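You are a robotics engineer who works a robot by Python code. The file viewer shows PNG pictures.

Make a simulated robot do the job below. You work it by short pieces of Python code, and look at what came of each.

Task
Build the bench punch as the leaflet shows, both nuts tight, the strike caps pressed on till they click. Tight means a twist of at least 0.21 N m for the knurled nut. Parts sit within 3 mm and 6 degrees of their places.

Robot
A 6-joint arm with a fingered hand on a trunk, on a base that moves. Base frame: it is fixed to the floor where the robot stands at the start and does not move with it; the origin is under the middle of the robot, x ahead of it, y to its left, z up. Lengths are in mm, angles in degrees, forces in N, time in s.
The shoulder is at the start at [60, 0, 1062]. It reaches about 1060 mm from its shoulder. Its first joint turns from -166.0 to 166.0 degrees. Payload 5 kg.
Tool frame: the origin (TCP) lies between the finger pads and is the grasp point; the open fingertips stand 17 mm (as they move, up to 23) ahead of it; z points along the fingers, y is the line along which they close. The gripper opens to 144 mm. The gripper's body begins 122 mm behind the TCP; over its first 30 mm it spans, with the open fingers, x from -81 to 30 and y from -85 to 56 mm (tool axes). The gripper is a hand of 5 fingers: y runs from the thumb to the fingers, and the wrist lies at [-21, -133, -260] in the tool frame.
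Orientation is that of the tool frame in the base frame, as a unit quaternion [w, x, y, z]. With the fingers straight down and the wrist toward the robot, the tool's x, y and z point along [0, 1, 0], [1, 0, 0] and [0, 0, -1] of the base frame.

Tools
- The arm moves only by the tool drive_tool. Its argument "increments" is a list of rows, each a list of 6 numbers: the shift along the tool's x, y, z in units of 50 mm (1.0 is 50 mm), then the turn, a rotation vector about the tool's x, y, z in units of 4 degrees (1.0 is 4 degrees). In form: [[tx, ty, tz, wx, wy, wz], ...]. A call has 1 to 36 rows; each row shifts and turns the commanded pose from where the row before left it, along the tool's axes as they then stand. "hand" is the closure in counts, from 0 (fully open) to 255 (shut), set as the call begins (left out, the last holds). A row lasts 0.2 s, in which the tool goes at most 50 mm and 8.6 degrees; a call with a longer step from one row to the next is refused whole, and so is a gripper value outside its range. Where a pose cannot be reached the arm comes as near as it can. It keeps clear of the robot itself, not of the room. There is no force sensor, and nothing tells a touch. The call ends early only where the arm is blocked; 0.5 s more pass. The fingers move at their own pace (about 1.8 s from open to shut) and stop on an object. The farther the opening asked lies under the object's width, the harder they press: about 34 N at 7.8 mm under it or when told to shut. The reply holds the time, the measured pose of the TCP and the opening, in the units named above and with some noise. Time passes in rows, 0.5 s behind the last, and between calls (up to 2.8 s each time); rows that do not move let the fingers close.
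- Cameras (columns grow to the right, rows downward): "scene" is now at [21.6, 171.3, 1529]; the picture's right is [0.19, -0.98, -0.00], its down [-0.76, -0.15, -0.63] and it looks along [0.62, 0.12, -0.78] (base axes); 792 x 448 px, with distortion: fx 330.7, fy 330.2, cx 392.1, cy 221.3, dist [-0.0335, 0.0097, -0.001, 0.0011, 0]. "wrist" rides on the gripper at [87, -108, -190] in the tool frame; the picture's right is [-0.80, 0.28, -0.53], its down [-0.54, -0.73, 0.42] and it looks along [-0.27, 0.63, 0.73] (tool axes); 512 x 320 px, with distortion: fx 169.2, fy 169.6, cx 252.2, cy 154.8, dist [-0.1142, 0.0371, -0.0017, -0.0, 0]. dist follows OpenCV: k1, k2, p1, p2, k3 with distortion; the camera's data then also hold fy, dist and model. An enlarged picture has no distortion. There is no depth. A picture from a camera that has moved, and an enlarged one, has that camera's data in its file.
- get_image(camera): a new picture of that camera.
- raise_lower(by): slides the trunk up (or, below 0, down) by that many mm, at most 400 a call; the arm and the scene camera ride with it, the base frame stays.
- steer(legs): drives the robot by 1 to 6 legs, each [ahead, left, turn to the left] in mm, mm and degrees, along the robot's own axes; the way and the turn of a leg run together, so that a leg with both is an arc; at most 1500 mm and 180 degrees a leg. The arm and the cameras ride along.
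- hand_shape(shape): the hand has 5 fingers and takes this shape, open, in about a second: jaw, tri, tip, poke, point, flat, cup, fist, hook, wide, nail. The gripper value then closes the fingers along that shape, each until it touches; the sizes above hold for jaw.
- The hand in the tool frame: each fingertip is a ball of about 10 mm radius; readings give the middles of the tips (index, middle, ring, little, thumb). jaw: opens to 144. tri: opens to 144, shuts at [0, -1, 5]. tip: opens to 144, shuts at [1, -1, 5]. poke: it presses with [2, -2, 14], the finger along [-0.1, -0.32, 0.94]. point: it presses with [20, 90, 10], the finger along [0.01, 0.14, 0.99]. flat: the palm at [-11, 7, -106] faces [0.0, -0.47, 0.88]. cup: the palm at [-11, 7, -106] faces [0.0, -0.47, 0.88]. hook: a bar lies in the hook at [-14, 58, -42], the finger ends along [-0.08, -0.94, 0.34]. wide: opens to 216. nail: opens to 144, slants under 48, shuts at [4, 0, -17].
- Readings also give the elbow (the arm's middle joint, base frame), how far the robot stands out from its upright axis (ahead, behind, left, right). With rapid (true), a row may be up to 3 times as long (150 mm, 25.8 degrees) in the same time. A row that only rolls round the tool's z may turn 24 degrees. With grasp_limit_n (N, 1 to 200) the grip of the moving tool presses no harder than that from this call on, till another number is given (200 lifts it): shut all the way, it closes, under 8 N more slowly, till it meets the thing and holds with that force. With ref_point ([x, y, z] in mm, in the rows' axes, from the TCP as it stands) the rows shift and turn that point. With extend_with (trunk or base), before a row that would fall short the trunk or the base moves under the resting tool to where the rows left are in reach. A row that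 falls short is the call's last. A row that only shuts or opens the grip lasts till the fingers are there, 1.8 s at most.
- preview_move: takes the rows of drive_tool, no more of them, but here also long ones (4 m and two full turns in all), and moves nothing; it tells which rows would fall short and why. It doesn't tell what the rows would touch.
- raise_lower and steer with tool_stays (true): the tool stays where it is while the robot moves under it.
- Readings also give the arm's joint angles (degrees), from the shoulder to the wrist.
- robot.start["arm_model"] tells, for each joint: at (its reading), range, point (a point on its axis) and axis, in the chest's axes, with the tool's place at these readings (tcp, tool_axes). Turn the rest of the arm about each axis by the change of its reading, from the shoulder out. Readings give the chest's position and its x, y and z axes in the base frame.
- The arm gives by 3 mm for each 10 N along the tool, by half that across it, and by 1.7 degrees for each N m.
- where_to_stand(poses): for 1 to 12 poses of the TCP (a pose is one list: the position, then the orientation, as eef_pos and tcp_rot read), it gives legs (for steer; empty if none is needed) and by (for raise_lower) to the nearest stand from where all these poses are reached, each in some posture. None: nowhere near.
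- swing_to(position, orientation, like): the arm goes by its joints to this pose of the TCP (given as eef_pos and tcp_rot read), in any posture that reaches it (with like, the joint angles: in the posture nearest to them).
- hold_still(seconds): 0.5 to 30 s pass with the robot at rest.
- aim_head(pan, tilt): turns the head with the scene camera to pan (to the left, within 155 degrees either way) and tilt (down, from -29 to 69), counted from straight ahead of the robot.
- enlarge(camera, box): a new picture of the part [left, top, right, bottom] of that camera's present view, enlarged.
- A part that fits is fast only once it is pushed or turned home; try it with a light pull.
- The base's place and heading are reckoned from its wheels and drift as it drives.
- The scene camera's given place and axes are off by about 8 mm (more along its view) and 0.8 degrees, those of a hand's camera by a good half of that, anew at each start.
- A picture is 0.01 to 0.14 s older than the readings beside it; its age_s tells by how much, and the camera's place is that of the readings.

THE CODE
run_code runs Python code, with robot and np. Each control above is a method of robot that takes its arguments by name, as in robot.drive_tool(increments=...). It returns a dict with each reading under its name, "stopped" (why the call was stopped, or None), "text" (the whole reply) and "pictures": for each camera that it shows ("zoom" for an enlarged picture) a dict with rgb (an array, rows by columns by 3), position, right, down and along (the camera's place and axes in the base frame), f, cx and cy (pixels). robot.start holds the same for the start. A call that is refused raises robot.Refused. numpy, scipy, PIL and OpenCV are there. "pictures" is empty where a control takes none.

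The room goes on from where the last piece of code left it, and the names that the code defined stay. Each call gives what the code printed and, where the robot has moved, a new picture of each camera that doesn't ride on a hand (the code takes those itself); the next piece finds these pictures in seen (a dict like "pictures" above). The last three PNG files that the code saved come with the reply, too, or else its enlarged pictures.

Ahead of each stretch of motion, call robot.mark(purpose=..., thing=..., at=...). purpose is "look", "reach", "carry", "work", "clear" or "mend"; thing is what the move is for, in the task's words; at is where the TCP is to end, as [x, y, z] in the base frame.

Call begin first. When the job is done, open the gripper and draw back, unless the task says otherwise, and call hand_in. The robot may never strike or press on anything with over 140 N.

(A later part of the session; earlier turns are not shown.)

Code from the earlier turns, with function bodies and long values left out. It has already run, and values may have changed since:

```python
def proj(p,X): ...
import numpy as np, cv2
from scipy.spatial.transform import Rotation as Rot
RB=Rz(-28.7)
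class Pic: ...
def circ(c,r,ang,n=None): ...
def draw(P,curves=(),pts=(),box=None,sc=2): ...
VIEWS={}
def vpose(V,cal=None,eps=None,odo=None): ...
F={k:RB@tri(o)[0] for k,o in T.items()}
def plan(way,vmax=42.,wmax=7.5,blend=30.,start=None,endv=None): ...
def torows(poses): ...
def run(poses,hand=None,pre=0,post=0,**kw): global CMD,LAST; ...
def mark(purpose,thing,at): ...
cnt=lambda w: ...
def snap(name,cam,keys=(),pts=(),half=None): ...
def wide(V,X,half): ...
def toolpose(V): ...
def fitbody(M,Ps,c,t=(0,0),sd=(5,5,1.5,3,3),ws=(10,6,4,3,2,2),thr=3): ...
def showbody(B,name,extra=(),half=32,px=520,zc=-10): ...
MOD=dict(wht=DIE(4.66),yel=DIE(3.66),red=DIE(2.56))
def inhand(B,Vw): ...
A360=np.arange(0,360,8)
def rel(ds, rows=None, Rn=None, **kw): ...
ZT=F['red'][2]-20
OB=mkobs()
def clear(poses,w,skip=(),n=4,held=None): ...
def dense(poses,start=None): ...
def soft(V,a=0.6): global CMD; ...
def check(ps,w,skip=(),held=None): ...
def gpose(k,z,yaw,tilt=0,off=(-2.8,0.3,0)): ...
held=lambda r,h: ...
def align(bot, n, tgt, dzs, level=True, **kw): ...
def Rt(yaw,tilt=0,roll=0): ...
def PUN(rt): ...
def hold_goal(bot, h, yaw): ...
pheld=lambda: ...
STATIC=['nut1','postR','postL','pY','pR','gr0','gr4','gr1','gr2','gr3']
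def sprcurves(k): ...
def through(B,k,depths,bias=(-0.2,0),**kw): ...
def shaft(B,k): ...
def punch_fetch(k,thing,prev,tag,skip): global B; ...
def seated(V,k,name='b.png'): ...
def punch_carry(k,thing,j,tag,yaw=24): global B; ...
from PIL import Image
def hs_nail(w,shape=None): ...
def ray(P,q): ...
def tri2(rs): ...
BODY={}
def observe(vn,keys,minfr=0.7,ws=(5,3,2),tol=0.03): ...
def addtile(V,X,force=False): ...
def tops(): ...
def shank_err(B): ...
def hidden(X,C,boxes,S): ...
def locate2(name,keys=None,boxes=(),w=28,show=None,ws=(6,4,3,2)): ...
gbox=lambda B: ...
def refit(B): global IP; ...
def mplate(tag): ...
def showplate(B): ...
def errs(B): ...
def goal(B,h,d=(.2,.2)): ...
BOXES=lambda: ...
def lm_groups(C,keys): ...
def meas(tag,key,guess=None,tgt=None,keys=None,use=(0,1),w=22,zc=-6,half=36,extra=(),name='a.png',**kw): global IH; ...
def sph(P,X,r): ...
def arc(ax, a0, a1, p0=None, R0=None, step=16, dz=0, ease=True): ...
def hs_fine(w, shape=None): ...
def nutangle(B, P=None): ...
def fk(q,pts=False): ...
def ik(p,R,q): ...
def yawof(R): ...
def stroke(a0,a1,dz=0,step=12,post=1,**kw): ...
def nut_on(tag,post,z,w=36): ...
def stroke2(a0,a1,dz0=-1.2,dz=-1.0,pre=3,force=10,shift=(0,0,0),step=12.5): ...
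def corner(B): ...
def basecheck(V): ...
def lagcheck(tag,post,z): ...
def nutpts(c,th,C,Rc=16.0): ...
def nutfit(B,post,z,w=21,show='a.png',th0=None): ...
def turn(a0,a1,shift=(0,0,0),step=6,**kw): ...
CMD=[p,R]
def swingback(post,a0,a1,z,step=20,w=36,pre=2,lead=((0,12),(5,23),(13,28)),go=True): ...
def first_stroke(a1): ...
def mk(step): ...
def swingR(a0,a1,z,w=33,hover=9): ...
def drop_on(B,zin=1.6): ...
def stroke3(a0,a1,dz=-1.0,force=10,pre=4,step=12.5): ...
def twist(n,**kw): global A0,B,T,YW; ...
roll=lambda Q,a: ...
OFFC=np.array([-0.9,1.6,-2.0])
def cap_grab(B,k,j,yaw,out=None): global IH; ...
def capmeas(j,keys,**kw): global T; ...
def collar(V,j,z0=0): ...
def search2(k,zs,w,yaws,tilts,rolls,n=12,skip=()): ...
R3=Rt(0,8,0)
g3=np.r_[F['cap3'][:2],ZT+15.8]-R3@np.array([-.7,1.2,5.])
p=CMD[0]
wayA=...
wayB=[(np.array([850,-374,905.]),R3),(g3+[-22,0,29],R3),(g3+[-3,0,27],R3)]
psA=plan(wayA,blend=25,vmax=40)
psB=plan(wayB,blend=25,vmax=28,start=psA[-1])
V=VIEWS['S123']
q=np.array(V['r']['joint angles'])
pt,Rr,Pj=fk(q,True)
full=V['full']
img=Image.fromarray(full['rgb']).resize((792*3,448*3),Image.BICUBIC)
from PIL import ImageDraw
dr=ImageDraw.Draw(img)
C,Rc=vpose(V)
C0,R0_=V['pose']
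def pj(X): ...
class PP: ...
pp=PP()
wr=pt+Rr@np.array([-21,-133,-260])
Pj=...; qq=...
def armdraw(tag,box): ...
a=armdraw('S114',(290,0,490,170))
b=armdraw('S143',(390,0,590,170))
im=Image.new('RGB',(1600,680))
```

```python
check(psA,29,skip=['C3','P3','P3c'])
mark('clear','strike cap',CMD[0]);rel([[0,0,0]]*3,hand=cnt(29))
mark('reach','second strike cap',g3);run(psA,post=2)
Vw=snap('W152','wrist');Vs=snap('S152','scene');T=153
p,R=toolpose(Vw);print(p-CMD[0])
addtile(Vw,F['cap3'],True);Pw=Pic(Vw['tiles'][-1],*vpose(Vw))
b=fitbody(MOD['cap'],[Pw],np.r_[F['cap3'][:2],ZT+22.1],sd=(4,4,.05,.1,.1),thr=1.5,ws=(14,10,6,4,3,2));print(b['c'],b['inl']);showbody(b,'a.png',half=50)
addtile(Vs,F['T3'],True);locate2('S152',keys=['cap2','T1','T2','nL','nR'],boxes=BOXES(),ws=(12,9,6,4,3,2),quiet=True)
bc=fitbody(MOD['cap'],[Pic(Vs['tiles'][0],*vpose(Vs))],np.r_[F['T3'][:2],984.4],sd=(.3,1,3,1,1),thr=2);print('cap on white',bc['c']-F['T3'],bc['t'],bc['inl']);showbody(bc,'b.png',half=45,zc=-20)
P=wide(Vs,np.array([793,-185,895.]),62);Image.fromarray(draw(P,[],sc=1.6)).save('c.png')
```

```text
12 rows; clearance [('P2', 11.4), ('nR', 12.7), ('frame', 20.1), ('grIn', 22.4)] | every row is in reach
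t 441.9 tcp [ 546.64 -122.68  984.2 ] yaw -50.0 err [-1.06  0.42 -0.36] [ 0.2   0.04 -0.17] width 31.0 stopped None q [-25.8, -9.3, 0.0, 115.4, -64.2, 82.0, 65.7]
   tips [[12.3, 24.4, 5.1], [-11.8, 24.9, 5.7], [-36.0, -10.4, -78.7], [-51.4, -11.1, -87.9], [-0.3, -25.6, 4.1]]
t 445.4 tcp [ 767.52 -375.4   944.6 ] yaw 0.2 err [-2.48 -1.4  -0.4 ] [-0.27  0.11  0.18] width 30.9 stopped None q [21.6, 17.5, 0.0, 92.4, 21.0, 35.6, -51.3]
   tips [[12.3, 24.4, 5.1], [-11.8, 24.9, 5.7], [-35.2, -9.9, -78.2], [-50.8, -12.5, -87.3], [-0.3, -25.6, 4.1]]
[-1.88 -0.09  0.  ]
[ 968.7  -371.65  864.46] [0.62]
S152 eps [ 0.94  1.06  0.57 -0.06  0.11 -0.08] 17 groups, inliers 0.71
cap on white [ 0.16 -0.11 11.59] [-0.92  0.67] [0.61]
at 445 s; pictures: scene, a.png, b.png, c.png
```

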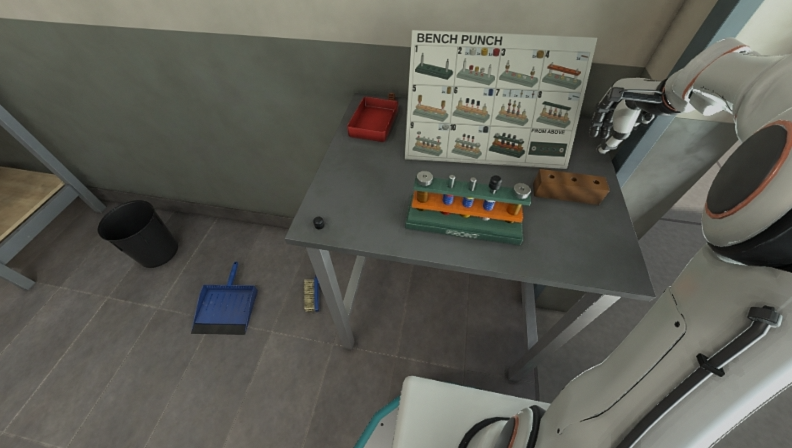

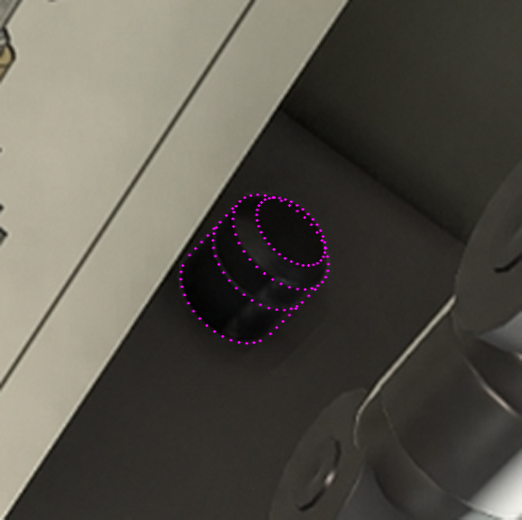

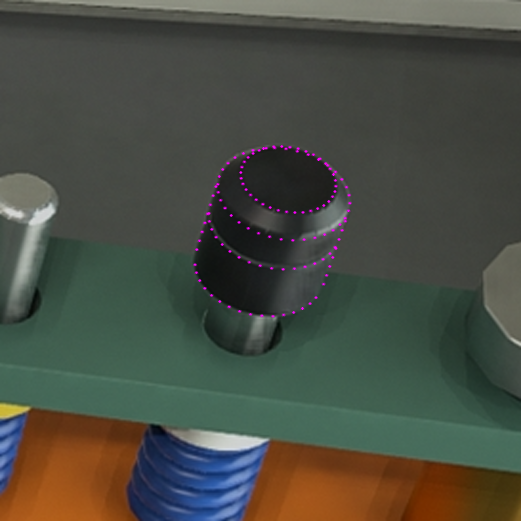

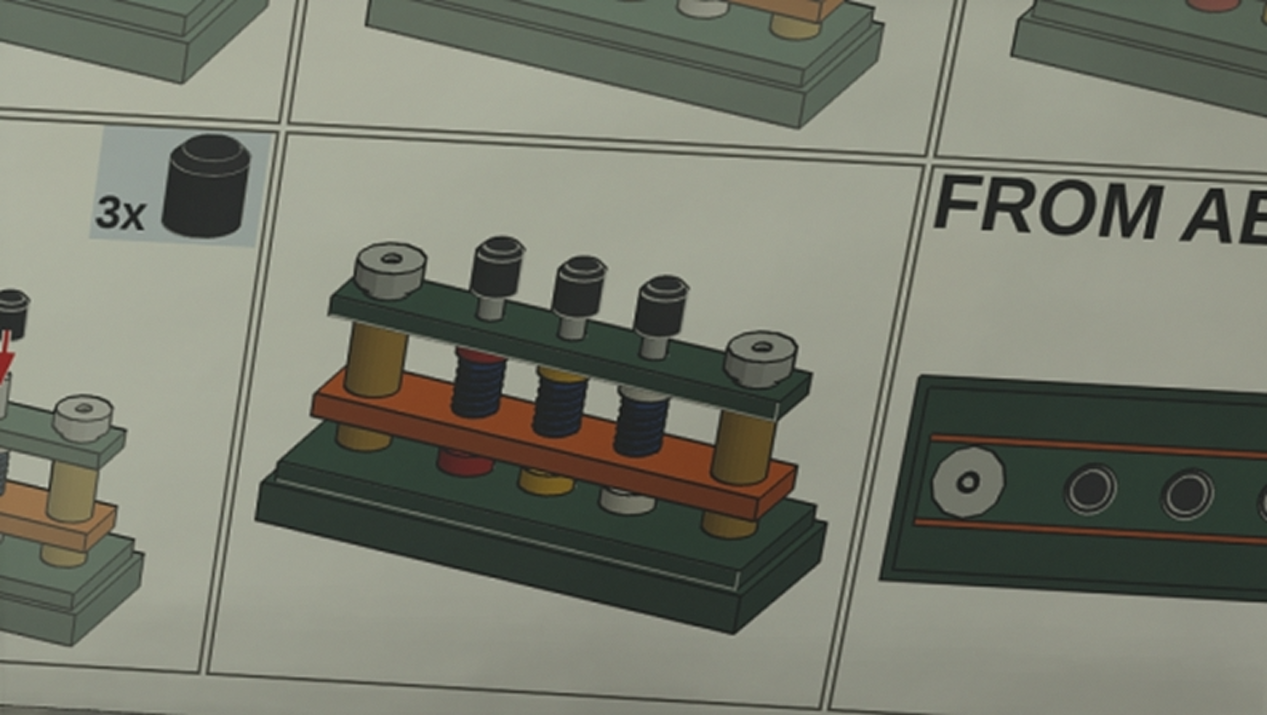

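```python
soft(Vw,1.0);F['cap3'][:2]=(F['cap3'][:2]+b['c'][:2])/2
g3=np.r_[F['cap3'][:2],ZT+15.8]-R3@np.array([-.7,0.9,5.])
wayB=[(np.array([850,-374,905.]),R3),(g3+[-22,0,29],R3),(g3+[-4,0,26],R3)]
psB=plan(wayB,blend=25,vmax=28);check(psB,31)
mark('reach','second strike cap',g3);run(psB,post=2)
Vw=snap('W153','wrist');Vs=snap('S153','scene');T=154;p,R=toolpose(Vw);print(p-CMD[0],p-g3)
Image.fromarray(Vw['full']['rgb']).resize((1024,640)).save('a.png')
P=wide(Vs,CMD[0]+[-60,0,110],170);Image.fromarray(draw(P,[circ(F['cap3'],11,A360)],sc=1.4)).save('b.png')
```

```text
9 rows; clearance [('leaf', 13.1), ('wall', 13.5), ('cap3', 14.4), ('frame', 15.1)] | every row is in reach
t 447.9 tcp [ 963.41 -371.6   887.8 ] yaw -0.3 err [ 0.08 -0.78 -1.19] [ 0.19 -0.16 -0.3 ] width 30.9 stopped None q [15.8, 55.4, 0.0, 40.3, 4.1, 48.0, -36.0]
   tips [[12.3, 24.4, 5.1], [-11.2, 23.9, 5.6], [-35.2, -9.9, -78.2], [-50.8, -12.5, -87.3], [-0.3, -25.6, 4.1]]
[ 0.22 -1.15  0.68] [-3.78 -1.15 26.68]
at 448 s; pictures: scene, a.png, b.png
```

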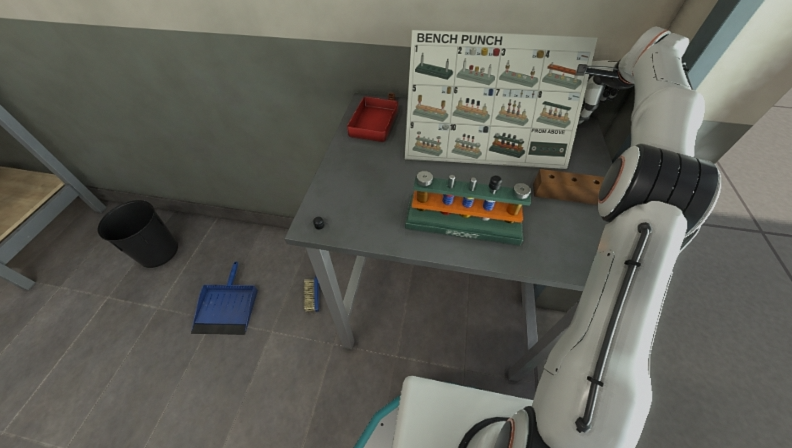

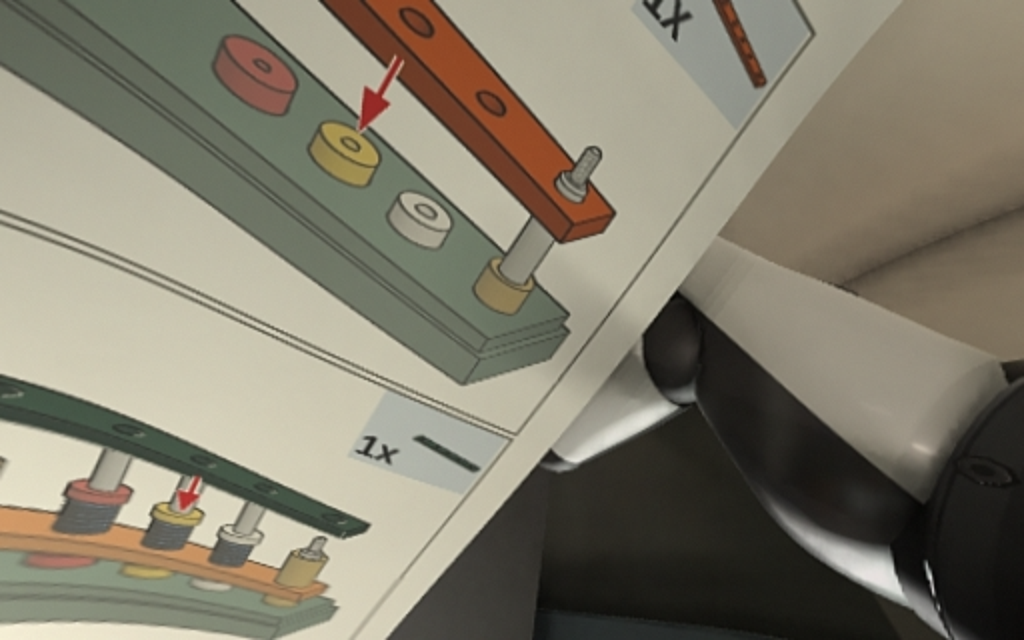

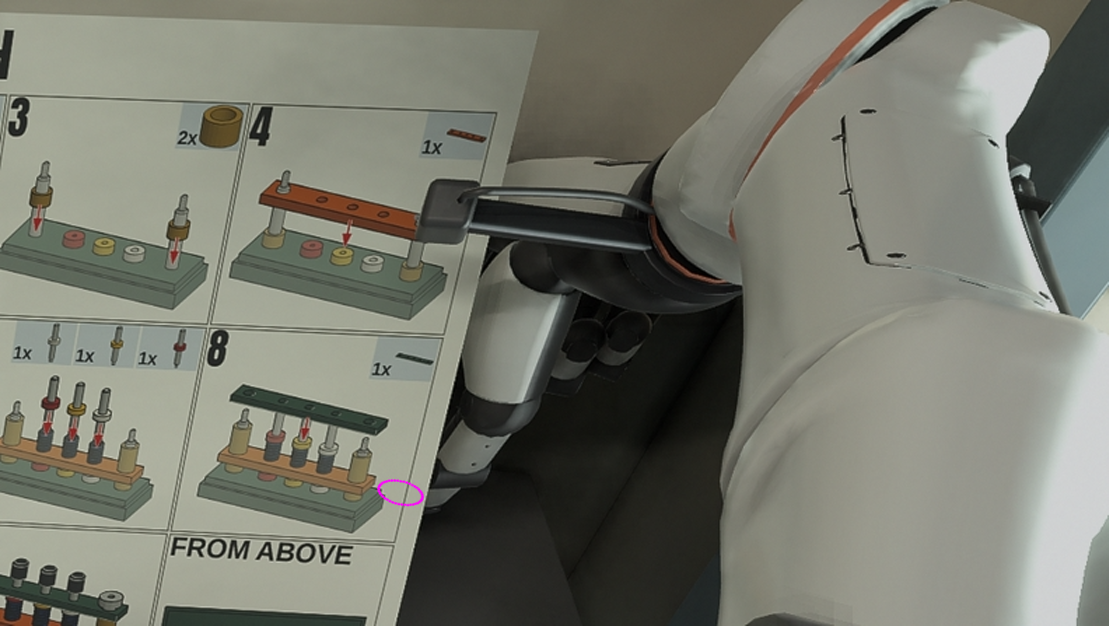

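```python
CMD=[CMD[0]+np.array([.2,-1.0,.1]),CMD[1]]
ps=[(g3+[-1,0,22],R3),(g3+[0,0,13],R3),(g3+[0,0,5],R3),(g3+[0,0,1],R3),(g3,R3)];check(ps,31)
run(ps)
run([],pre=5,hand=255,grasp_limit_n=9)
```

```text
5 rows; clearance [('cap3', 4.4), ('wall', 9.5), ('leaf', 16.0), ('frame', 20.4)] | every row is in reach
t 449.3 tcp [ 966.87 -372.36  868.9 ] yaw -0.8 err [-0.46 -1.53  5.91] [-0.21 -2.57 -0.86] width 29.6 stopped None q [15.8, 54.6, 0.0, 45.8, 9.0, 40.1, -36.7]
   tips [[12.3, 24.4, 5.1], [-12.3, 21.5, 4.5], [-35.2, -9.9, -78.2], [-50.8, -12.5, -87.3], [-0.3, -25.6, 4.1]]
t 451.2 tcp [ 968.26 -371.07  863.5 ] yaw -0.3 err [ 0.93 -0.24  0.51] [ 0.19 -0.16 -0.3 ] width 13.7 stopped None q [15.7, 56.8, 0.0, 41.3, 5.6, 45.2, -36.1]
   tips [[11.3, 12.1, 6.7], [-12.4, 13.3, 4.6], [-34.3, -10.1, -85.0], [-50.9, -11.1, -93.1], [-0.2, -23.5, 4.1]]
at 451 s; pictures: scene
```

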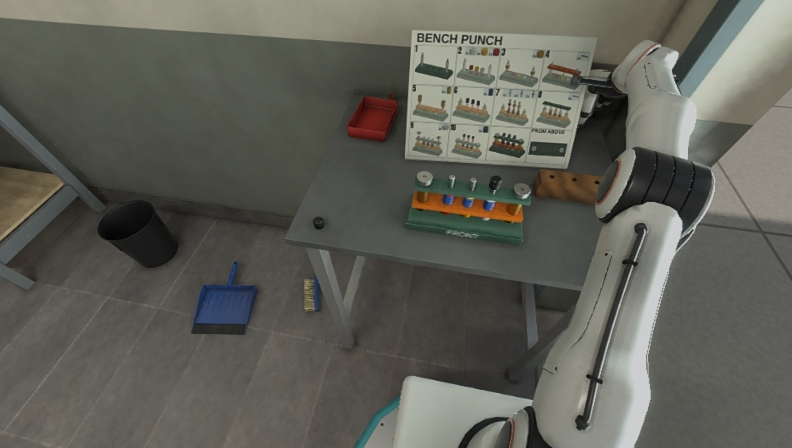

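```python
OBc3=OB.pop('cap3');IH=(np.array([-.8,0.0,-1.5]),R3.T@np.array([0,0,1.]))
p=CMD[0]
ps=[(p+[-2,0,1.5],R3),(p+[-8,0,4],R3)]
ps+=plan([(p+[-40,-1,20],R3),(np.array([850,-374,903.]),R3),(np.array([775,-374,942.]),R3)],blend=22,vmax=28,start=ps[-1]);check(ps,14,held=held(11,22))
mark('carry','second strike cap',np.r_[F['T2'][:2],998]);run(ps,post=2)
Vw=snap('W154','wrist');p,R=toolpose(Vw);print(p-CMD[0]);T=155
addtile(Vw,p+R@IH[0]-[0,0,10],True);Pw=Pic(Vw['tiles'][-1],*vpose(Vw))
Vs=snap('S154','scene');addtile(Vs,p+R@IH[0]-[0,0,10],True);Ps_=Pic(Vs['tiles'][-1],*vpose(Vs))
b=fitbody(MOD['cap'],[Pw],p+R@IH[0],t=(-4,0),sd=(3,3,2,6,6),thr=1.5,ws=(14,10,6,4,3,2));IH=inhand(b,Vw);print(b['t'],b['inl'],IH);b['Ps']=[Pw,Ps_];showbody(b,'a.png',half=36)
P=wide(Vw,np.array([1020,-385,885.]),110);im=draw(P,[np.array([[1032,v,z] for v in np.arange(-500,-300,4.) for z in (ZT,905)])],sc=2);Image.fromarray(np.clip(im.astype(float)**.6*11,0,255).astype(np.uint8)).save('b.png')
```

```text
11 rows; clearance [('leaf', 13.0), ('wall', 14.4), ('frame', 15.0), ('side', 49.0)] | every row is in reach
t 453.9 tcp [ 776.05 -373.35  941.1 ] yaw -0.5 err [ 1.05  0.65 -0.9 ] [ 0.11 -0.22 -0.46] width 13.0 stopped None q [21.3, 18.5, 0.0, 91.7, 21.5, 34.8, -50.6]
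   tips [[11.3, 12.1, 6.7], [-13.0, 12.2, 5.2], [-35.8, -6.9, -93.0], [-52.2, -8.1, -100.4], [0.1, -22.1, 4.3]]
[ 0.08  0.45 -0.59]
[-3.07  1.44] [0.51] (array([ 0.1 , -1.65, -2.21]), array([ 0.03,  0.09, -1.  ]))
at 454 s; pictures: scene, a.png, b.png
```

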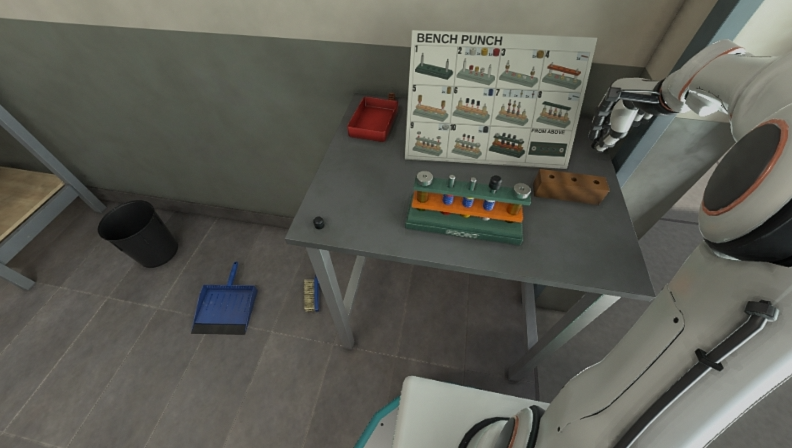

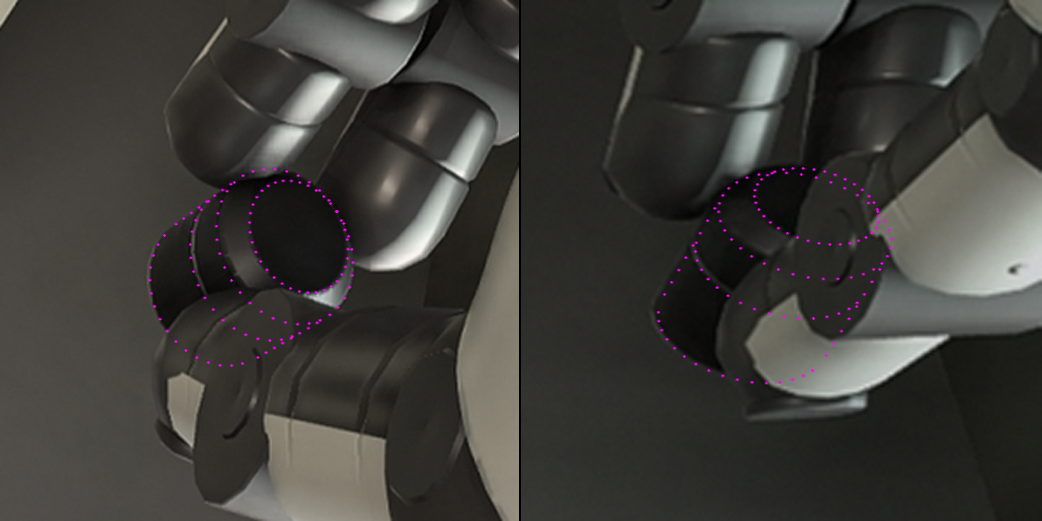

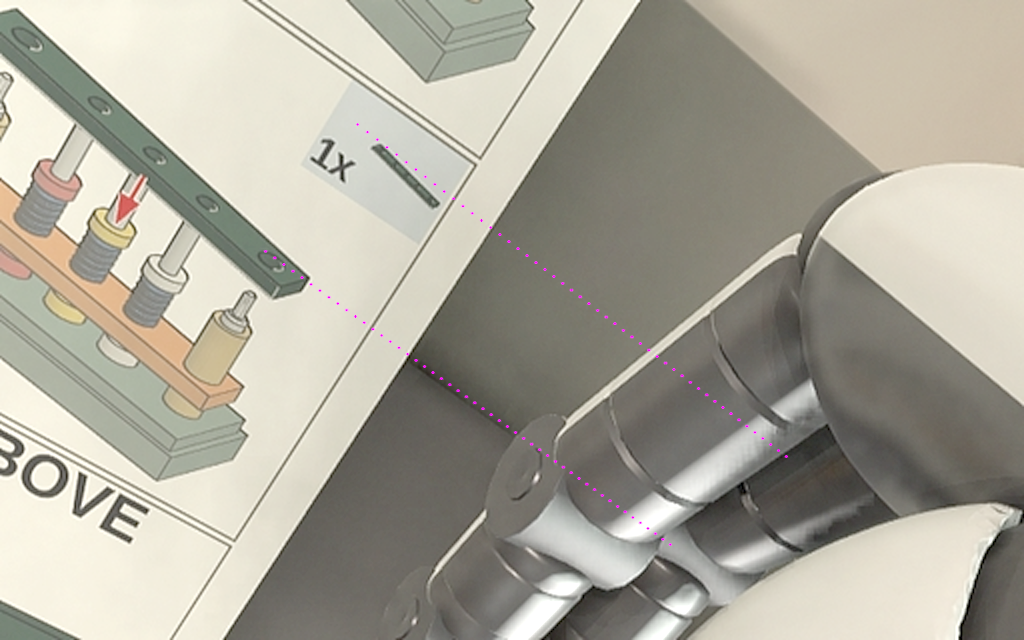

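```python
soft(Vw,0.7);hand_spheres=hs_fine
g,R=hold_goal(F['T2']+[0,0,5],22.1,25)
ps=plan([(np.array([705,-365,988.]),R3),(np.array([615,-200,1030.]),R),(np.r_[g[:2],1026],R),(g,R)],blend=22,vmax=40)
print(len(ps),clear(dense(ps),12,held=held(11,22),n=5));t=robot.preview_move(increments=torows(ps))['text'].split('\n')[0];print(t);assert t.startswith('every')
mark('carry','second strike cap',g);run(ps,post=2)
F['C3']=np.r_[F['T3'][:2]+[.1,-.1],984.5];BODY['C3']=MOD['cap'];K2=['cap2','T1','C3','nL','nR']
B=capmeas('2',K2)
```

```text
12 [('P2', -1.6), ('C3', 16.4), ('P1', 17.1), ('frame', 19.9), ('grIn', 23.8)]
every row is in reach
t 457.8 tcp [550.09 -84.32 997.6 ] yaw 25.2 err [ 0.65 -1.39 -0.44] [0.06 0.06 0.27] width 11.9 stopped None q [-3.4, -19.3, 0.0, 123.7, 13.6, 45.1, -47.5]
   tips [[12.3, 11.8, 5.7], [-13.0, 12.2, 5.2], [-35.8, -6.9, -93.0], [-52.2, -8.1, -100.4], [0.1, -22.1, 4.3]]
W155 eps [ 0.9   1.96  0.25 -0.02  0.15 -0.12] 17 groups, inliers 0.59
S155 eps [ 0.4   1.35  0.28 -0.05  0.07 -0.1 ] 17 groups, inliers 0.70
tool [549.38 -82.98 998.56] vs cmd [-0.05 -0.05  0.52] | top [ 548.2   -83.99 1000.03] tilt [-0.75 -1.26] inl [0.48, 0.43] sd [0.13 0.04 0.15 0.21 0.16] | in hand [-0.36 -1.37 -1.6 ]
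bottom - target [0.74 0.16 4.93]  top - target [ 0.45 -0.32 27.02]
at 458 s; pictures: scene, a.png
```

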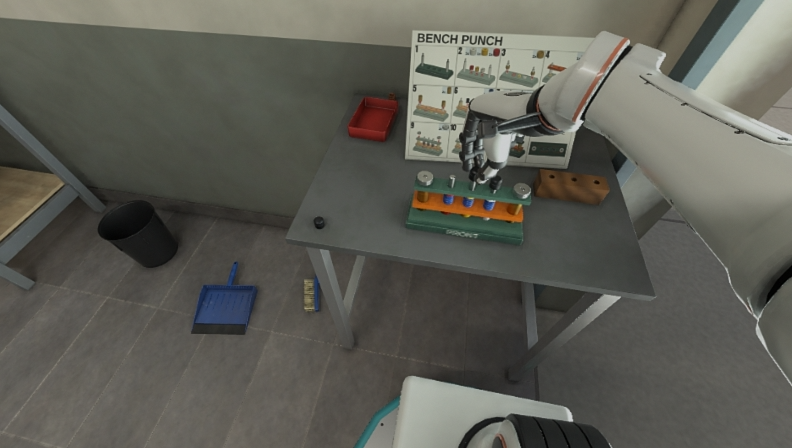

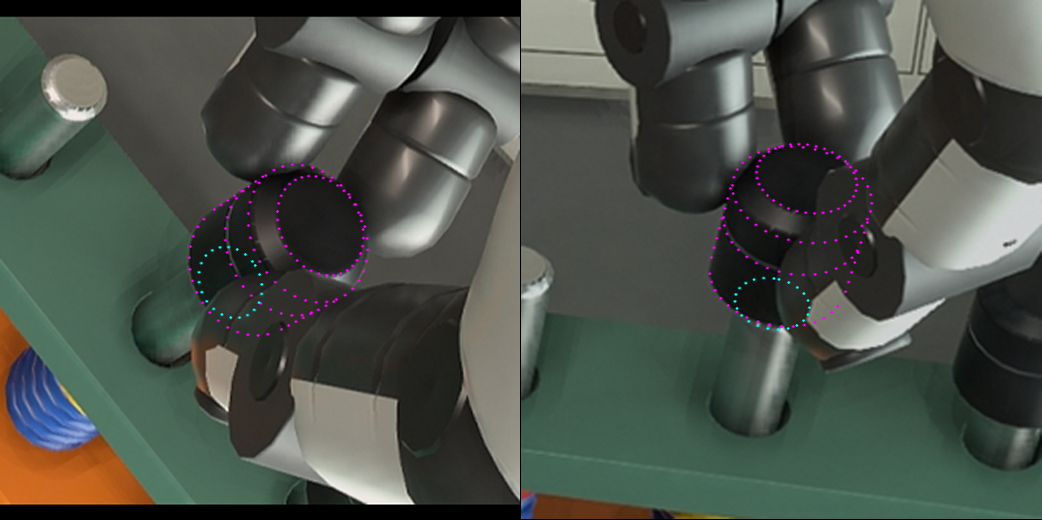

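```python
soft(B['Vw'],0.6);mark('carry','second strike cap',CMD[0]-[0,0,12])
align(B['bot'],B['n'],F['T2'],[2.5,.5,-1.5,-4,-6.5],post=1)
B=capmeas('2',K2);assert B['bot'][2]-F['T2'][2]<-4.5
mark('work','second strike cap',CMD[0]-[0,0,15])
d=CMD[1]@np.array([0,-1.4,0]);d[2]=0;d[:2]-=(B['c']-F['T2'])[:2]*.6
rel([d*.5,d,d+[0,0,-1.5],d+[0,0,-3.5],d+[0,0,-5]],hand=255,grasp_limit_n=28,post=1)
B=capmeas('2',K2)
```

```text
t 459.1 tcp [549.22 -83.62 987.3 ] yaw 25.2 err [ 0.28 -0.94  0.4 ] [0.06 0.07 0.14] width 11.9 stopped None q [-4.4, -18.6, 0.0, 124.1, 11.6, 44.2, -45.4]
   tips [[12.3, 11.8, 5.7], [-13.0, 12.2, 5.2], [-35.8, -6.9, -93.0], [-52.2, -8.1, -100.4], [0.1, -22.1, 4.3]]
W156 eps [ 2.07  0.86 -0.05 -0.05  0.24 -0.03] 17 groups, inliers 0.59
S156 eps [ 0.53  1.06  0.3  -0.04  0.07 -0.09] 17 groups, inliers 0.69
tool [549.15 -82.89 987.93] vs cmd [ 0.21 -0.22  1.04] | top [548.13 -83.82 989.14] tilt [-0.5   0.18] inl [0.48, 0.43] sd [0.13 0.04 0.15 0.21 0.17] | in hand [-0.38 -1.24 -1.29]
bottom - target [ 0.57 -0.22 -5.97]  top - target [ 0.38 -0.15 16.13]
t 460.8 tcp [546.81 -84.47 983.6 ] yaw 25.2 err [-0.63 -1.29  1.7 ] [ 0.13 -0.18  0.14] width 9.1 stopped None q [-4.3, -18.8, 0.0, 124.8, 12.3, 43.5, -45.9]
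   tips [[14.2, 10.4, 6.4], [-11.9, 11.1, 4.7], [-35.3, -6.4, -92.7], [-53.1, -8.5, -100.0], [0.6, -20.3, 3.9]]
W157 eps [ 0.93 -0.01  0.62 -0.05  0.21 -0.12] 16 groups, inliers 0.59
S157 eps [ 0.77  1.35  0.77 -0.06  0.1  -0.1 ] 17 groups, inliers 0.65
tool [547.61 -84.01 983.58] vs cmd [ 0.16 -0.83  1.69] | top [547.16 -84.78 985.5 ] tilt [-1.42  0.55] inl [0.45, 0.49] sd [0.14 0.04 0.15 0.18 0.16] | in hand [-0.48 -0.6  -1.96]
bottom - target [-0.04 -1.33 -9.6 ]  top - target [-0.59 -1.12 12.49]
at 461 s; pictures: scene, a.png
```

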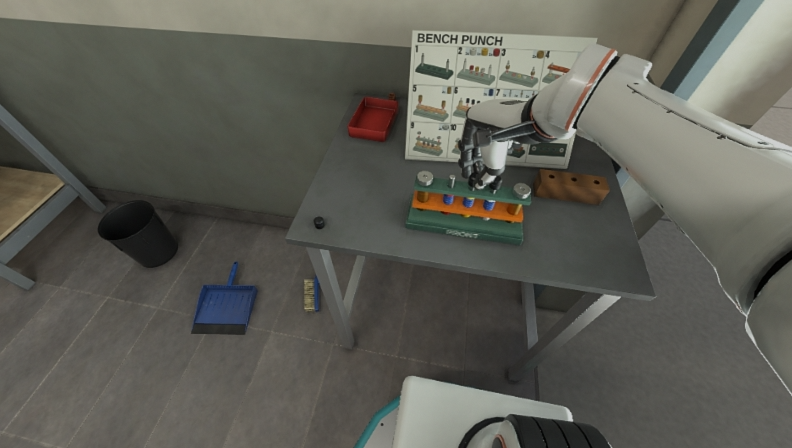

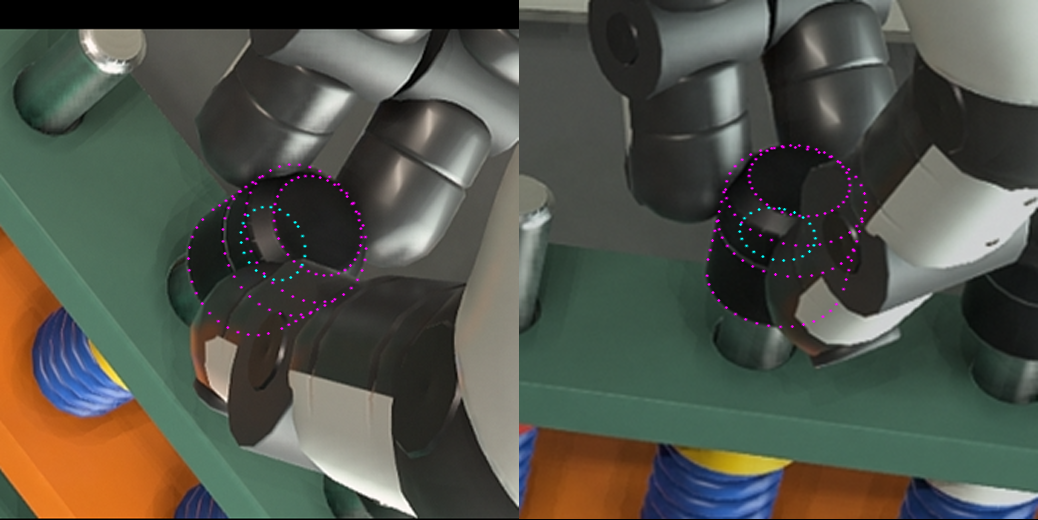

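```python
mark('work','strike cap',CMD[0]+[.4,.9,-9])
rel([[.3,.7,-1.5],[.4,.9,-4],[.4,.9,-6.5],[.4,.9,-9]],post=1)
B=capmeas('2',K2)
```

```text
t 461.9 tcp [548.24 -82.29 982.1 ] yaw 25.1 err [ 0.39 -0.01  9.2 ] [ 0.21 -0.42  0.03] width 9.1 stopped None q [-4.4, -18.6, 0.0, 125.2, 13.0, 42.5, -46.0]
   tips [[12.5, 10.1, 6.0], [-11.8, 11.2, 3.4], [-35.3, -6.4, -92.7], [-53.1, -8.5, -100.0], [0.6, -20.3, 3.9]]
W158 eps [ 1.54  1.36  0.72  0.    0.19 -0.13] 16 groups, inliers 0.57
S158 eps [ 0.71  1.15  0.49 -0.04  0.09 -0.09] 17 groups, inliers 0.71
tool [548.45 -83.51 981.59] vs cmd [ 0.6  -1.23  8.7 ] | top [547.69 -84.04 984.37] tilt [-1.52  0.56] inl [0.45, 0.46] sd [0.15 0.04 0.16 0.22 0.15] | in hand [-0.13 -0.71 -2.83]
bottom - target [  0.52  -0.59 -10.73]  top - target [-0.06 -0.38 11.36]
at 462 s; pictures: scene, a.png
```

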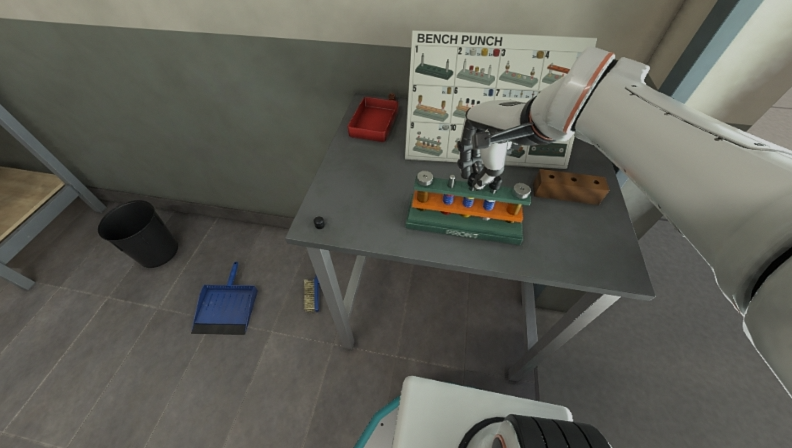

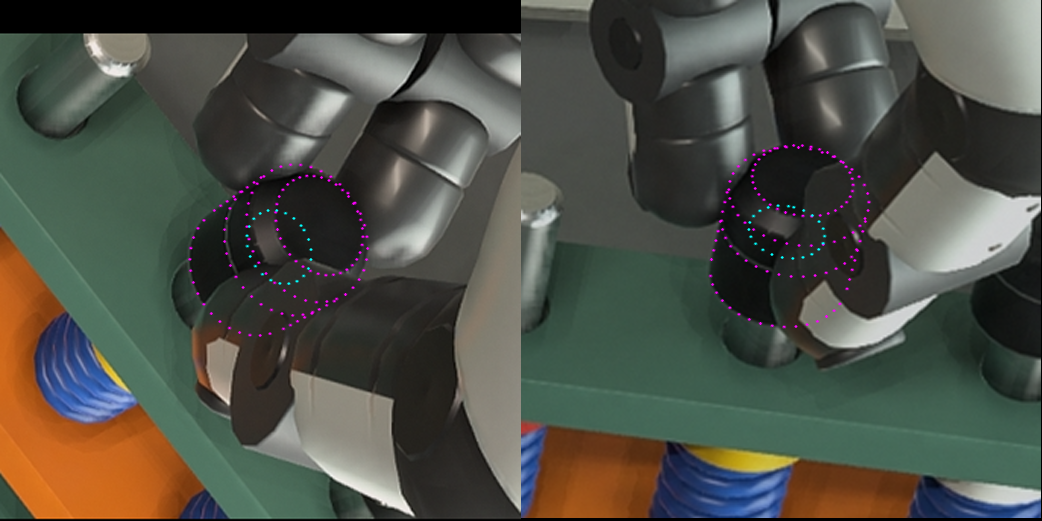

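```python
rel([[0,0,-2]],post=0)
mark('work','strike cap',CMD[0]+[0,0,15])
rel([[0,0,5],[0,0,10],[0,0,13],[0,0,15]],post=1)
B=capmeas('2',K2)
```

```text
t 462.4 tcp [548.37 -82.25 981.8 ] yaw 25.0 err [ 0.53  0.03 10.9 ] [ 0.37 -0.58 -0.08] width 9.4 stopped None q [-4.4, -18.6, 0.0, 125.2, 13.1, 42.4, -46.0]
   tips [[12.5, 10.1, 6.0], [-11.8, 11.2, 3.4], [-35.3, -6.4, -92.7], [-53.1, -8.5, -100.0], [0.6, -20.3, 3.9]]
t 463.7 tcp [546.87 -82.91 982.8 ] yaw 25.3 err [-0.97 -0.63 -3.1 ] [0.06 0.07 0.18] width 8.7 stopped None q [-4.5, -18.7, 0.0, 124.7, 12.0, 43.6, -45.5]
   tips [[12.4, 10.7, 6.4], [-12.9, 10.3, 4.8], [-36.0, -5.1, -93.1], [-53.1, -8.5, -100.0], [0.6, -20.3, 3.9]]
W159 eps [ 1.32  0.34  1.34 -0.04  0.19 -0.09] 17 groups, inliers 0.58
S159 eps [ 0.43  0.93  0.18 -0.03  0.06 -0.08] 17 groups, inliers 0.72
tool [547.89 -82.94 983.37] vs cmd [ 0.04 -0.66 -2.53] | top [547.11 -83.5  985.12] tilt [-2.23  0.54] inl [0.45, 0.45] sd [0.13 0.04 0.14 0.18 0.15] | in hand [-0.14 -0.83 -1.82]
bottom - target [ 0.21 -0.04 -9.96]  top - target [-0.65  0.17 12.12]
at 464 s; pictures: scene, a.png
```

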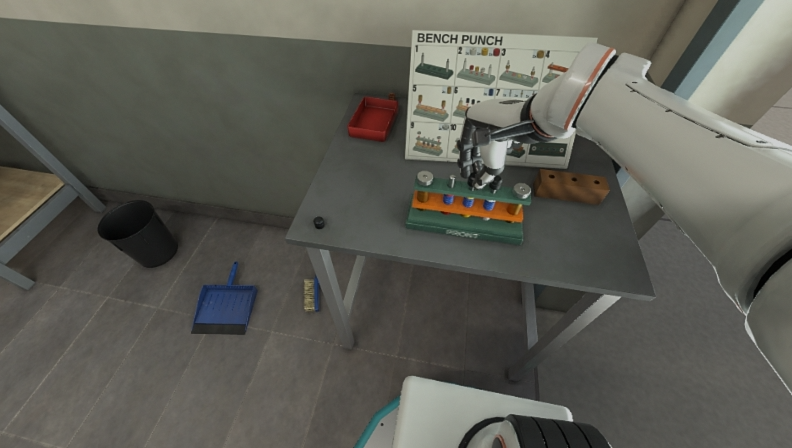

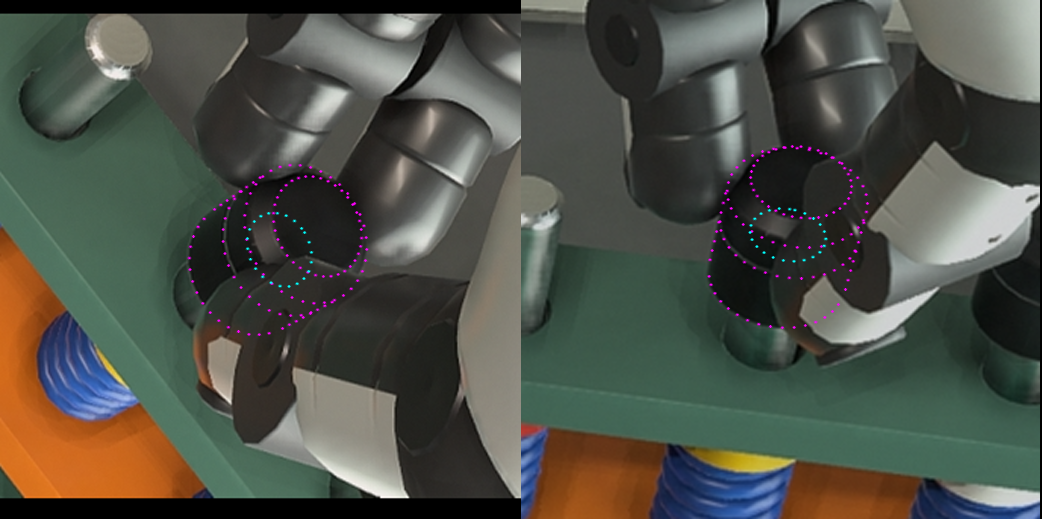

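```python
OB['C2']=('cyl',F['T2'][:2],11.2,ZT,985)
print(OB['C3'],F['C3'],BODY['C3'] if 'C3' in BODY else None)
print(F['cap2'],OB['cap2'])
p,R=CMD
for yaw in (25,15,35,45,0,-15):
    g,Rg=gpose('cap2',ZT+20.5,yaw,off=(-0.7,1.5,0))
    st=(p+[0,0,-3],R)
    ps=plan([(p+[0,0,30],R),(np.r_[p[0]-35,p[1]+130,1025],None),(g+[0,0,75],Rg),(g+[0,0,14],Rg)],start=st)
    allp=[st]+ps+[(g,Rg)]
    print(yaw,len(ps),robot.preview_move(increments=torows(allp))['text'].split('\n')[0])
```

```text
('cyl', array([ 548.35, -125.68]), 11.2, np.float64(842.3647883126349), 985) [ 548.45 -125.78  984.5 ] {'c': [(0, 7.85, 'all'), (-3.4, 10.95, 'all'), (-10.4, 10.95, 'near'), (-22.1, 10.85, 'near')], 'l': [(-21, -4.5, 11)], 'h': 22.1}
[473.05 229.34 861.34] ('cyl', array([474.46, 229.35]), 11, np.float64(842.3647883126349), np.float64(863.3387937470693))
25 12 every row is in reach
15 12 every row is in reach
35 12 every row is in reach
45 11 every row is in reach
0 12 every row is in reach
-15 12 every row is in reach
at 464 s; pictures: scene
```

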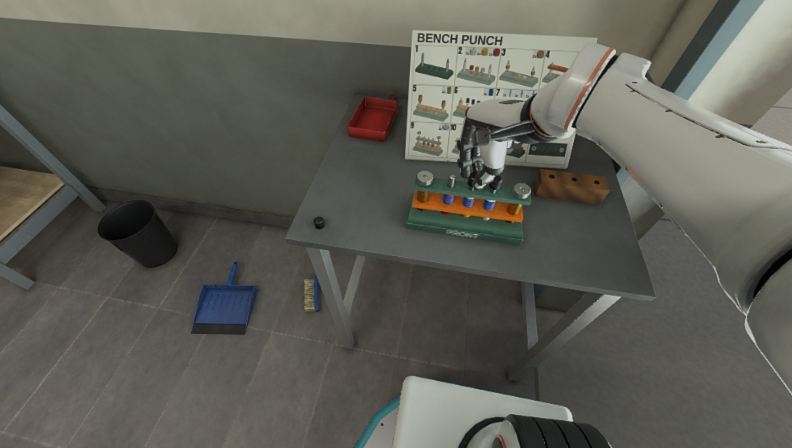

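```python
mark('clear','strike cap',CMD[0]+[0,0,-3.5])
rel([[0,0,-3.5]]*3,hand=cnt(29))
F['C2']=np.r_[F['T2'][:2],984.5];BODY['C2']=BODY['C3']
p,R=CMD
g,Rg=gpose('cap2',ZT+20.5,25,off=(-0.7,1.5,0))
ps=plan([(p+[0,0,36],R),(np.r_[p[0]-35,p[1]+150,1025],None),(g+[0,0,80],Rg),(g+[0,0,14],Rg)],blend=25)
check(ps,30,skip=('C2',));check(ps[2:],36,skip=('cap2',))
for q,_ in ps: print(q)
```

```text
t 464.8 tcp [548.4  -82.61 983.7 ] yaw 25.3 err [ 0.56 -0.32  1.3 ] [0.06 0.07 0.18] width 33.4 stopped None q [-4.6, -18.6, 0.0, 124.6, 12.0, 43.5, -45.4]
   tips [[13.1, 23.8, 5.2], [-12.7, 25.0, 4.6], [-36.4, -7.1, -88.6], [-51.2, -10.3, -96.9], [-1.0, -29.9, 3.3]]
12 rows; clearance [('cap2', 4.9), ('P1', 10.3), ('P2', 11.1), ('C3', 17.8)] | every row is in reach
10 rows; clearance [('P1', 5.1), ('C2', 7.8), ('P2', 15.2), ('grIn', 25.3)] | every row is in reach
[ 547.8   -82.09 1004.97]
[ 539.96  -48.48 1019.88]
[ 530.64   -8.54 1021.64]
[ 521.32   31.41 1023.4 ]
[ 511.88   71.1  1021.  ]
[ 502.63  107.56 1004.76]
[493.48 143.24 986.62]
[484.33 178.92 968.49]
[475.25 214.3  949.8 ]
[471.4  229.34 913.82]
[471.4  229.34 887.13]
[471.4  229.34 876.86]
at 465 s; pictures: scene
```

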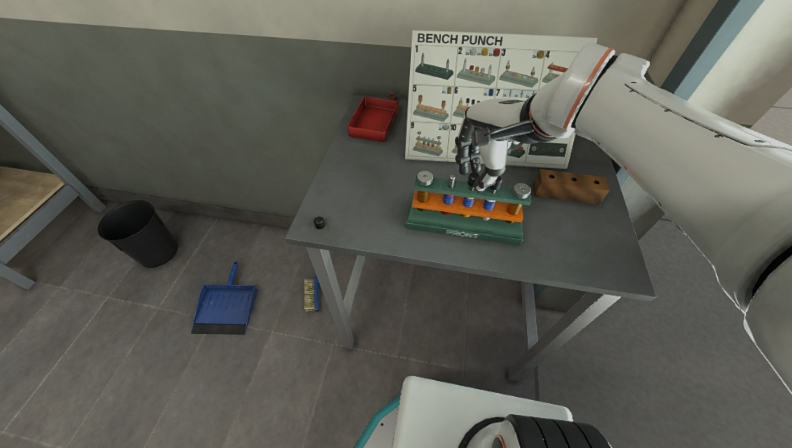

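```python
ps=plan([(p+[0,0,50],R),(np.r_[p[0]-35,p[1]+150,1030],None),(g+[0,0,80],Rg),(g+[0,0,14],Rg)],blend=22)
check(ps,33)
assert robot.preview_move(increments=torows(ps))['text'].startswith('every')
mark('reach','strike cap',g)
run(ps,hand=cnt(36),post=2)
K3=[k for k in STATIC if k!='cap2'];print(K3)
B=meas(str(T),'cap',guess=np.r_[F['cap2'][:2],ZT+22.1],w=36,zc=-10,sd=(3,3,.3,.3,.3),keys=K3+['C3','C2','T1','nL','nR']);T+=1
```

```text
12 rows; clearance [('C2', 6.0), ('cap2', 6.1), ('P1', 10.8), ('P2', 12.6)] | every row is in reach
t 467.8 tcp [471.14 230.01 878.2 ] yaw 25.0 err [-0.26  0.66  1.34] [-0.08 -0.08  0.05] width 36.3 stopped None q [-52.7, 4.1, 0.0, 116.2, -43.2, 35.2, 44.2]
   tips [[13.0, 27.2, 6.6], [-13.2, 28.9, 5.4], [-35.7, -10.1, -78.9], [-50.6, -12.3, -87.7], [0.1, -28.3, 4.0]]
['T1', 'T2', 'T3', 'nL', 'nR']
W160 eps [-0.82  1.39  1.08  0.04  0.04 -0.04] 6 groups, inliers 0.83
S160 eps [ 0.16  0.43  0.48  0.05 -0.04  0.03] 22 groups, inliers 0.02
tool [469.71 230.5  879.74] vs cmd [-1.68  1.15  2.87] | top [472.48 230.37 864.55] tilt [ 0.43 -0.28] inl [0.64, 0.26] sd [0.07 0.03 0.1  0.16 0.15] | in hand [-1.24  2.43 15.2 ]
at 468 s; pictures: scene, a.png
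```

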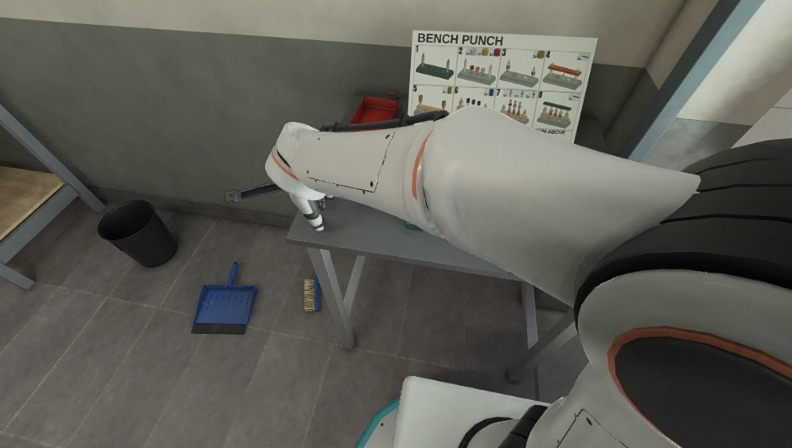

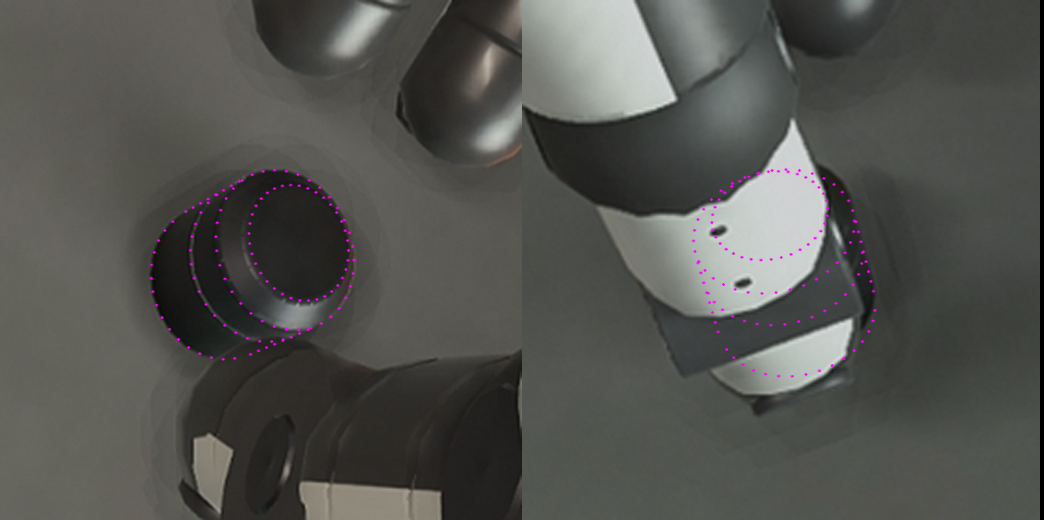

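```python
print(OFFC,IH)
cap_grab(B,'cap2','1',25)
```

```text
[-0.9  1.6 -2. ] (array([-1.24,  2.43, 15.2 ]), array([-0.01,  0.01, -1.  ]))
t 469.6 tcp [471.81 230.21 861.2 ] yaw 25.0 err [ 1.16 -0.3  -1.34] [ 0.11 -0.01  0.08] width 36.3 stopped None q [-52.6, 5.4, 0.0, 117.4, -45.0, 32.8, 47.6]
   tips [[13.0, 27.2, 6.6], [-13.2, 28.9, 5.4], [-35.7, -10.1, -78.9], [-50.6, -12.3, -87.7], [0.1, -28.3, 4.0]]
in hand [-0.26  1.   -3.25] [0.69]
t 471.9 tcp [471.36 230.   861.2 ] yaw 25.0 err [ 1.36 -0.76 -1.34] [ 0.11 -0.01  0.08] width 12.7 stopped None q [-52.6, 5.3, 0.0, 117.5, -45.0, 32.8, 47.7]
   tips [[13.4, 14.6, 4.8], [-13.0, 15.1, 5.3], [-35.2, -9.0, -88.6], [-50.5, -10.4, -96.7], [0.7, -18.6, 3.6]]
at 472 s; pictures: scene, b.png
```

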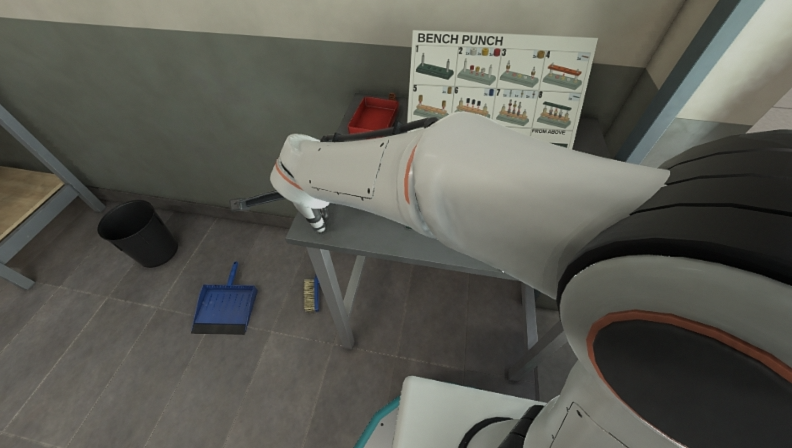

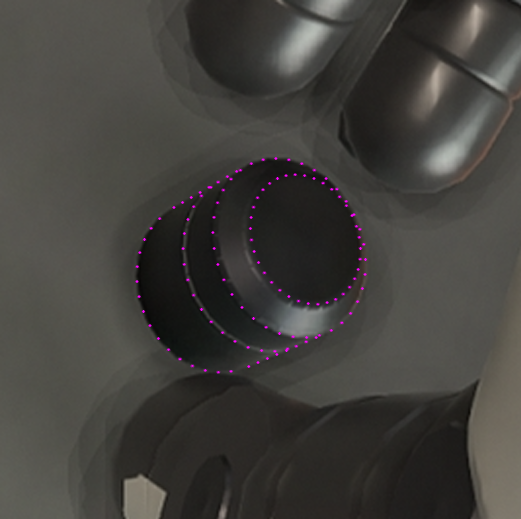

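```python
p,R=CMD
g,Rg=hold_goal(F['T1']+[0,0,5],22.1,25)
ps=plan([(p+[0,0,55],R),(np.r_[g[0]-30,g[1]+130,1022],None),(np.r_[g[:2],1026],Rg),(g,Rg)],blend=25)
check(ps,13,held=held(11,22))
for q,_ in ps: print(q)
print(g)
```

```text
11 rows; clearance [('P1', -1.6), ('C2', 16.9), ('nL', 22.7), ('grIn', 23.8)] | every row is in reach
[470.   230.76 885.14]
[473.36 220.19 923.54]
[483.31 188.93 948.14]
[493.53 156.8  971.64]
[503.75 124.67 995.14]
[ 514.     91.44 1016.83]
[ 523.66   52.29 1023.1 ]
[ 532.9    12.26 1024.33]
[ 542.13  -27.75 1024.84]
[ 545.43  -42.05 1007.15]
[545.43 -42.05 996.88]
[545.43 -42.05 996.88]
at 472 s; pictures: scene
```

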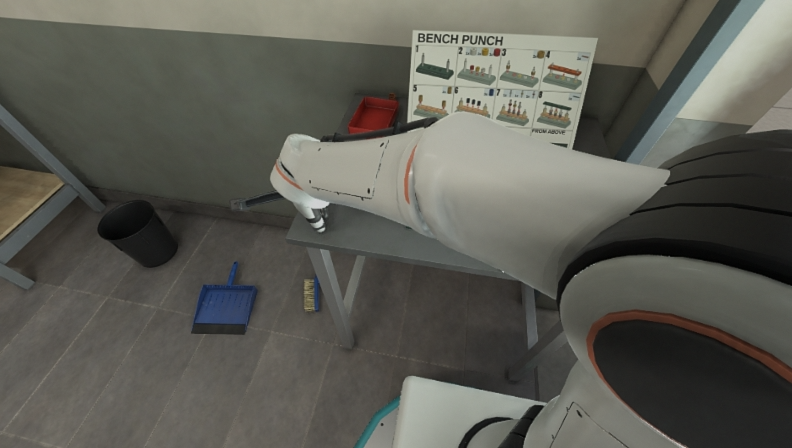

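```python
assert robot.preview_move(increments=torows(ps))['text'].startswith('every')
mark('carry','strike cap',g)
run(ps,post=2)
K1=['C2','C3','nL','nR']
B=capmeas('1',K1)
```

```text
t 474.9 tcp [546.88 -44.37 994.  ] yaw 25.0 err [ 1.44 -2.32 -2.88] [ 0.22 -0.04  0.05] width 13.3 stopped None q [-12.6, -16.3, 0.0, 119.9, -0.6, 46.5, -30.9]
   tips [[13.4, 14.6, 4.8], [-12.8, 14.3, 5.1], [-34.9, -5.8, -93.9], [-52.0, -7.6, -100.5], [0.7, -18.6, 3.6]]
W161 eps [ 0.31  0.   -1.16  0.05  0.08 -0.05] 16 groups, inliers 0.54
S161 eps [ 0.43  0.68  0.47 -0.02  0.08 -0.05] 16 groups, inliers 0.61
tool [546.31 -43.91 994.99] vs cmd [ 0.87 -1.86 -1.89] | top [548.12 -43.61 998.19] tilt [-0.81  0.04] inl [0.48, 0.42] sd [0.11 0.03 0.13 0.2  0.17] | in hand [-0.5   1.79 -3.19]
bottom - target [ 1.2  -1.45  3.04]  top - target [ 0.89 -1.43 25.14]
at 475 s; pictures: scene, a.png
```

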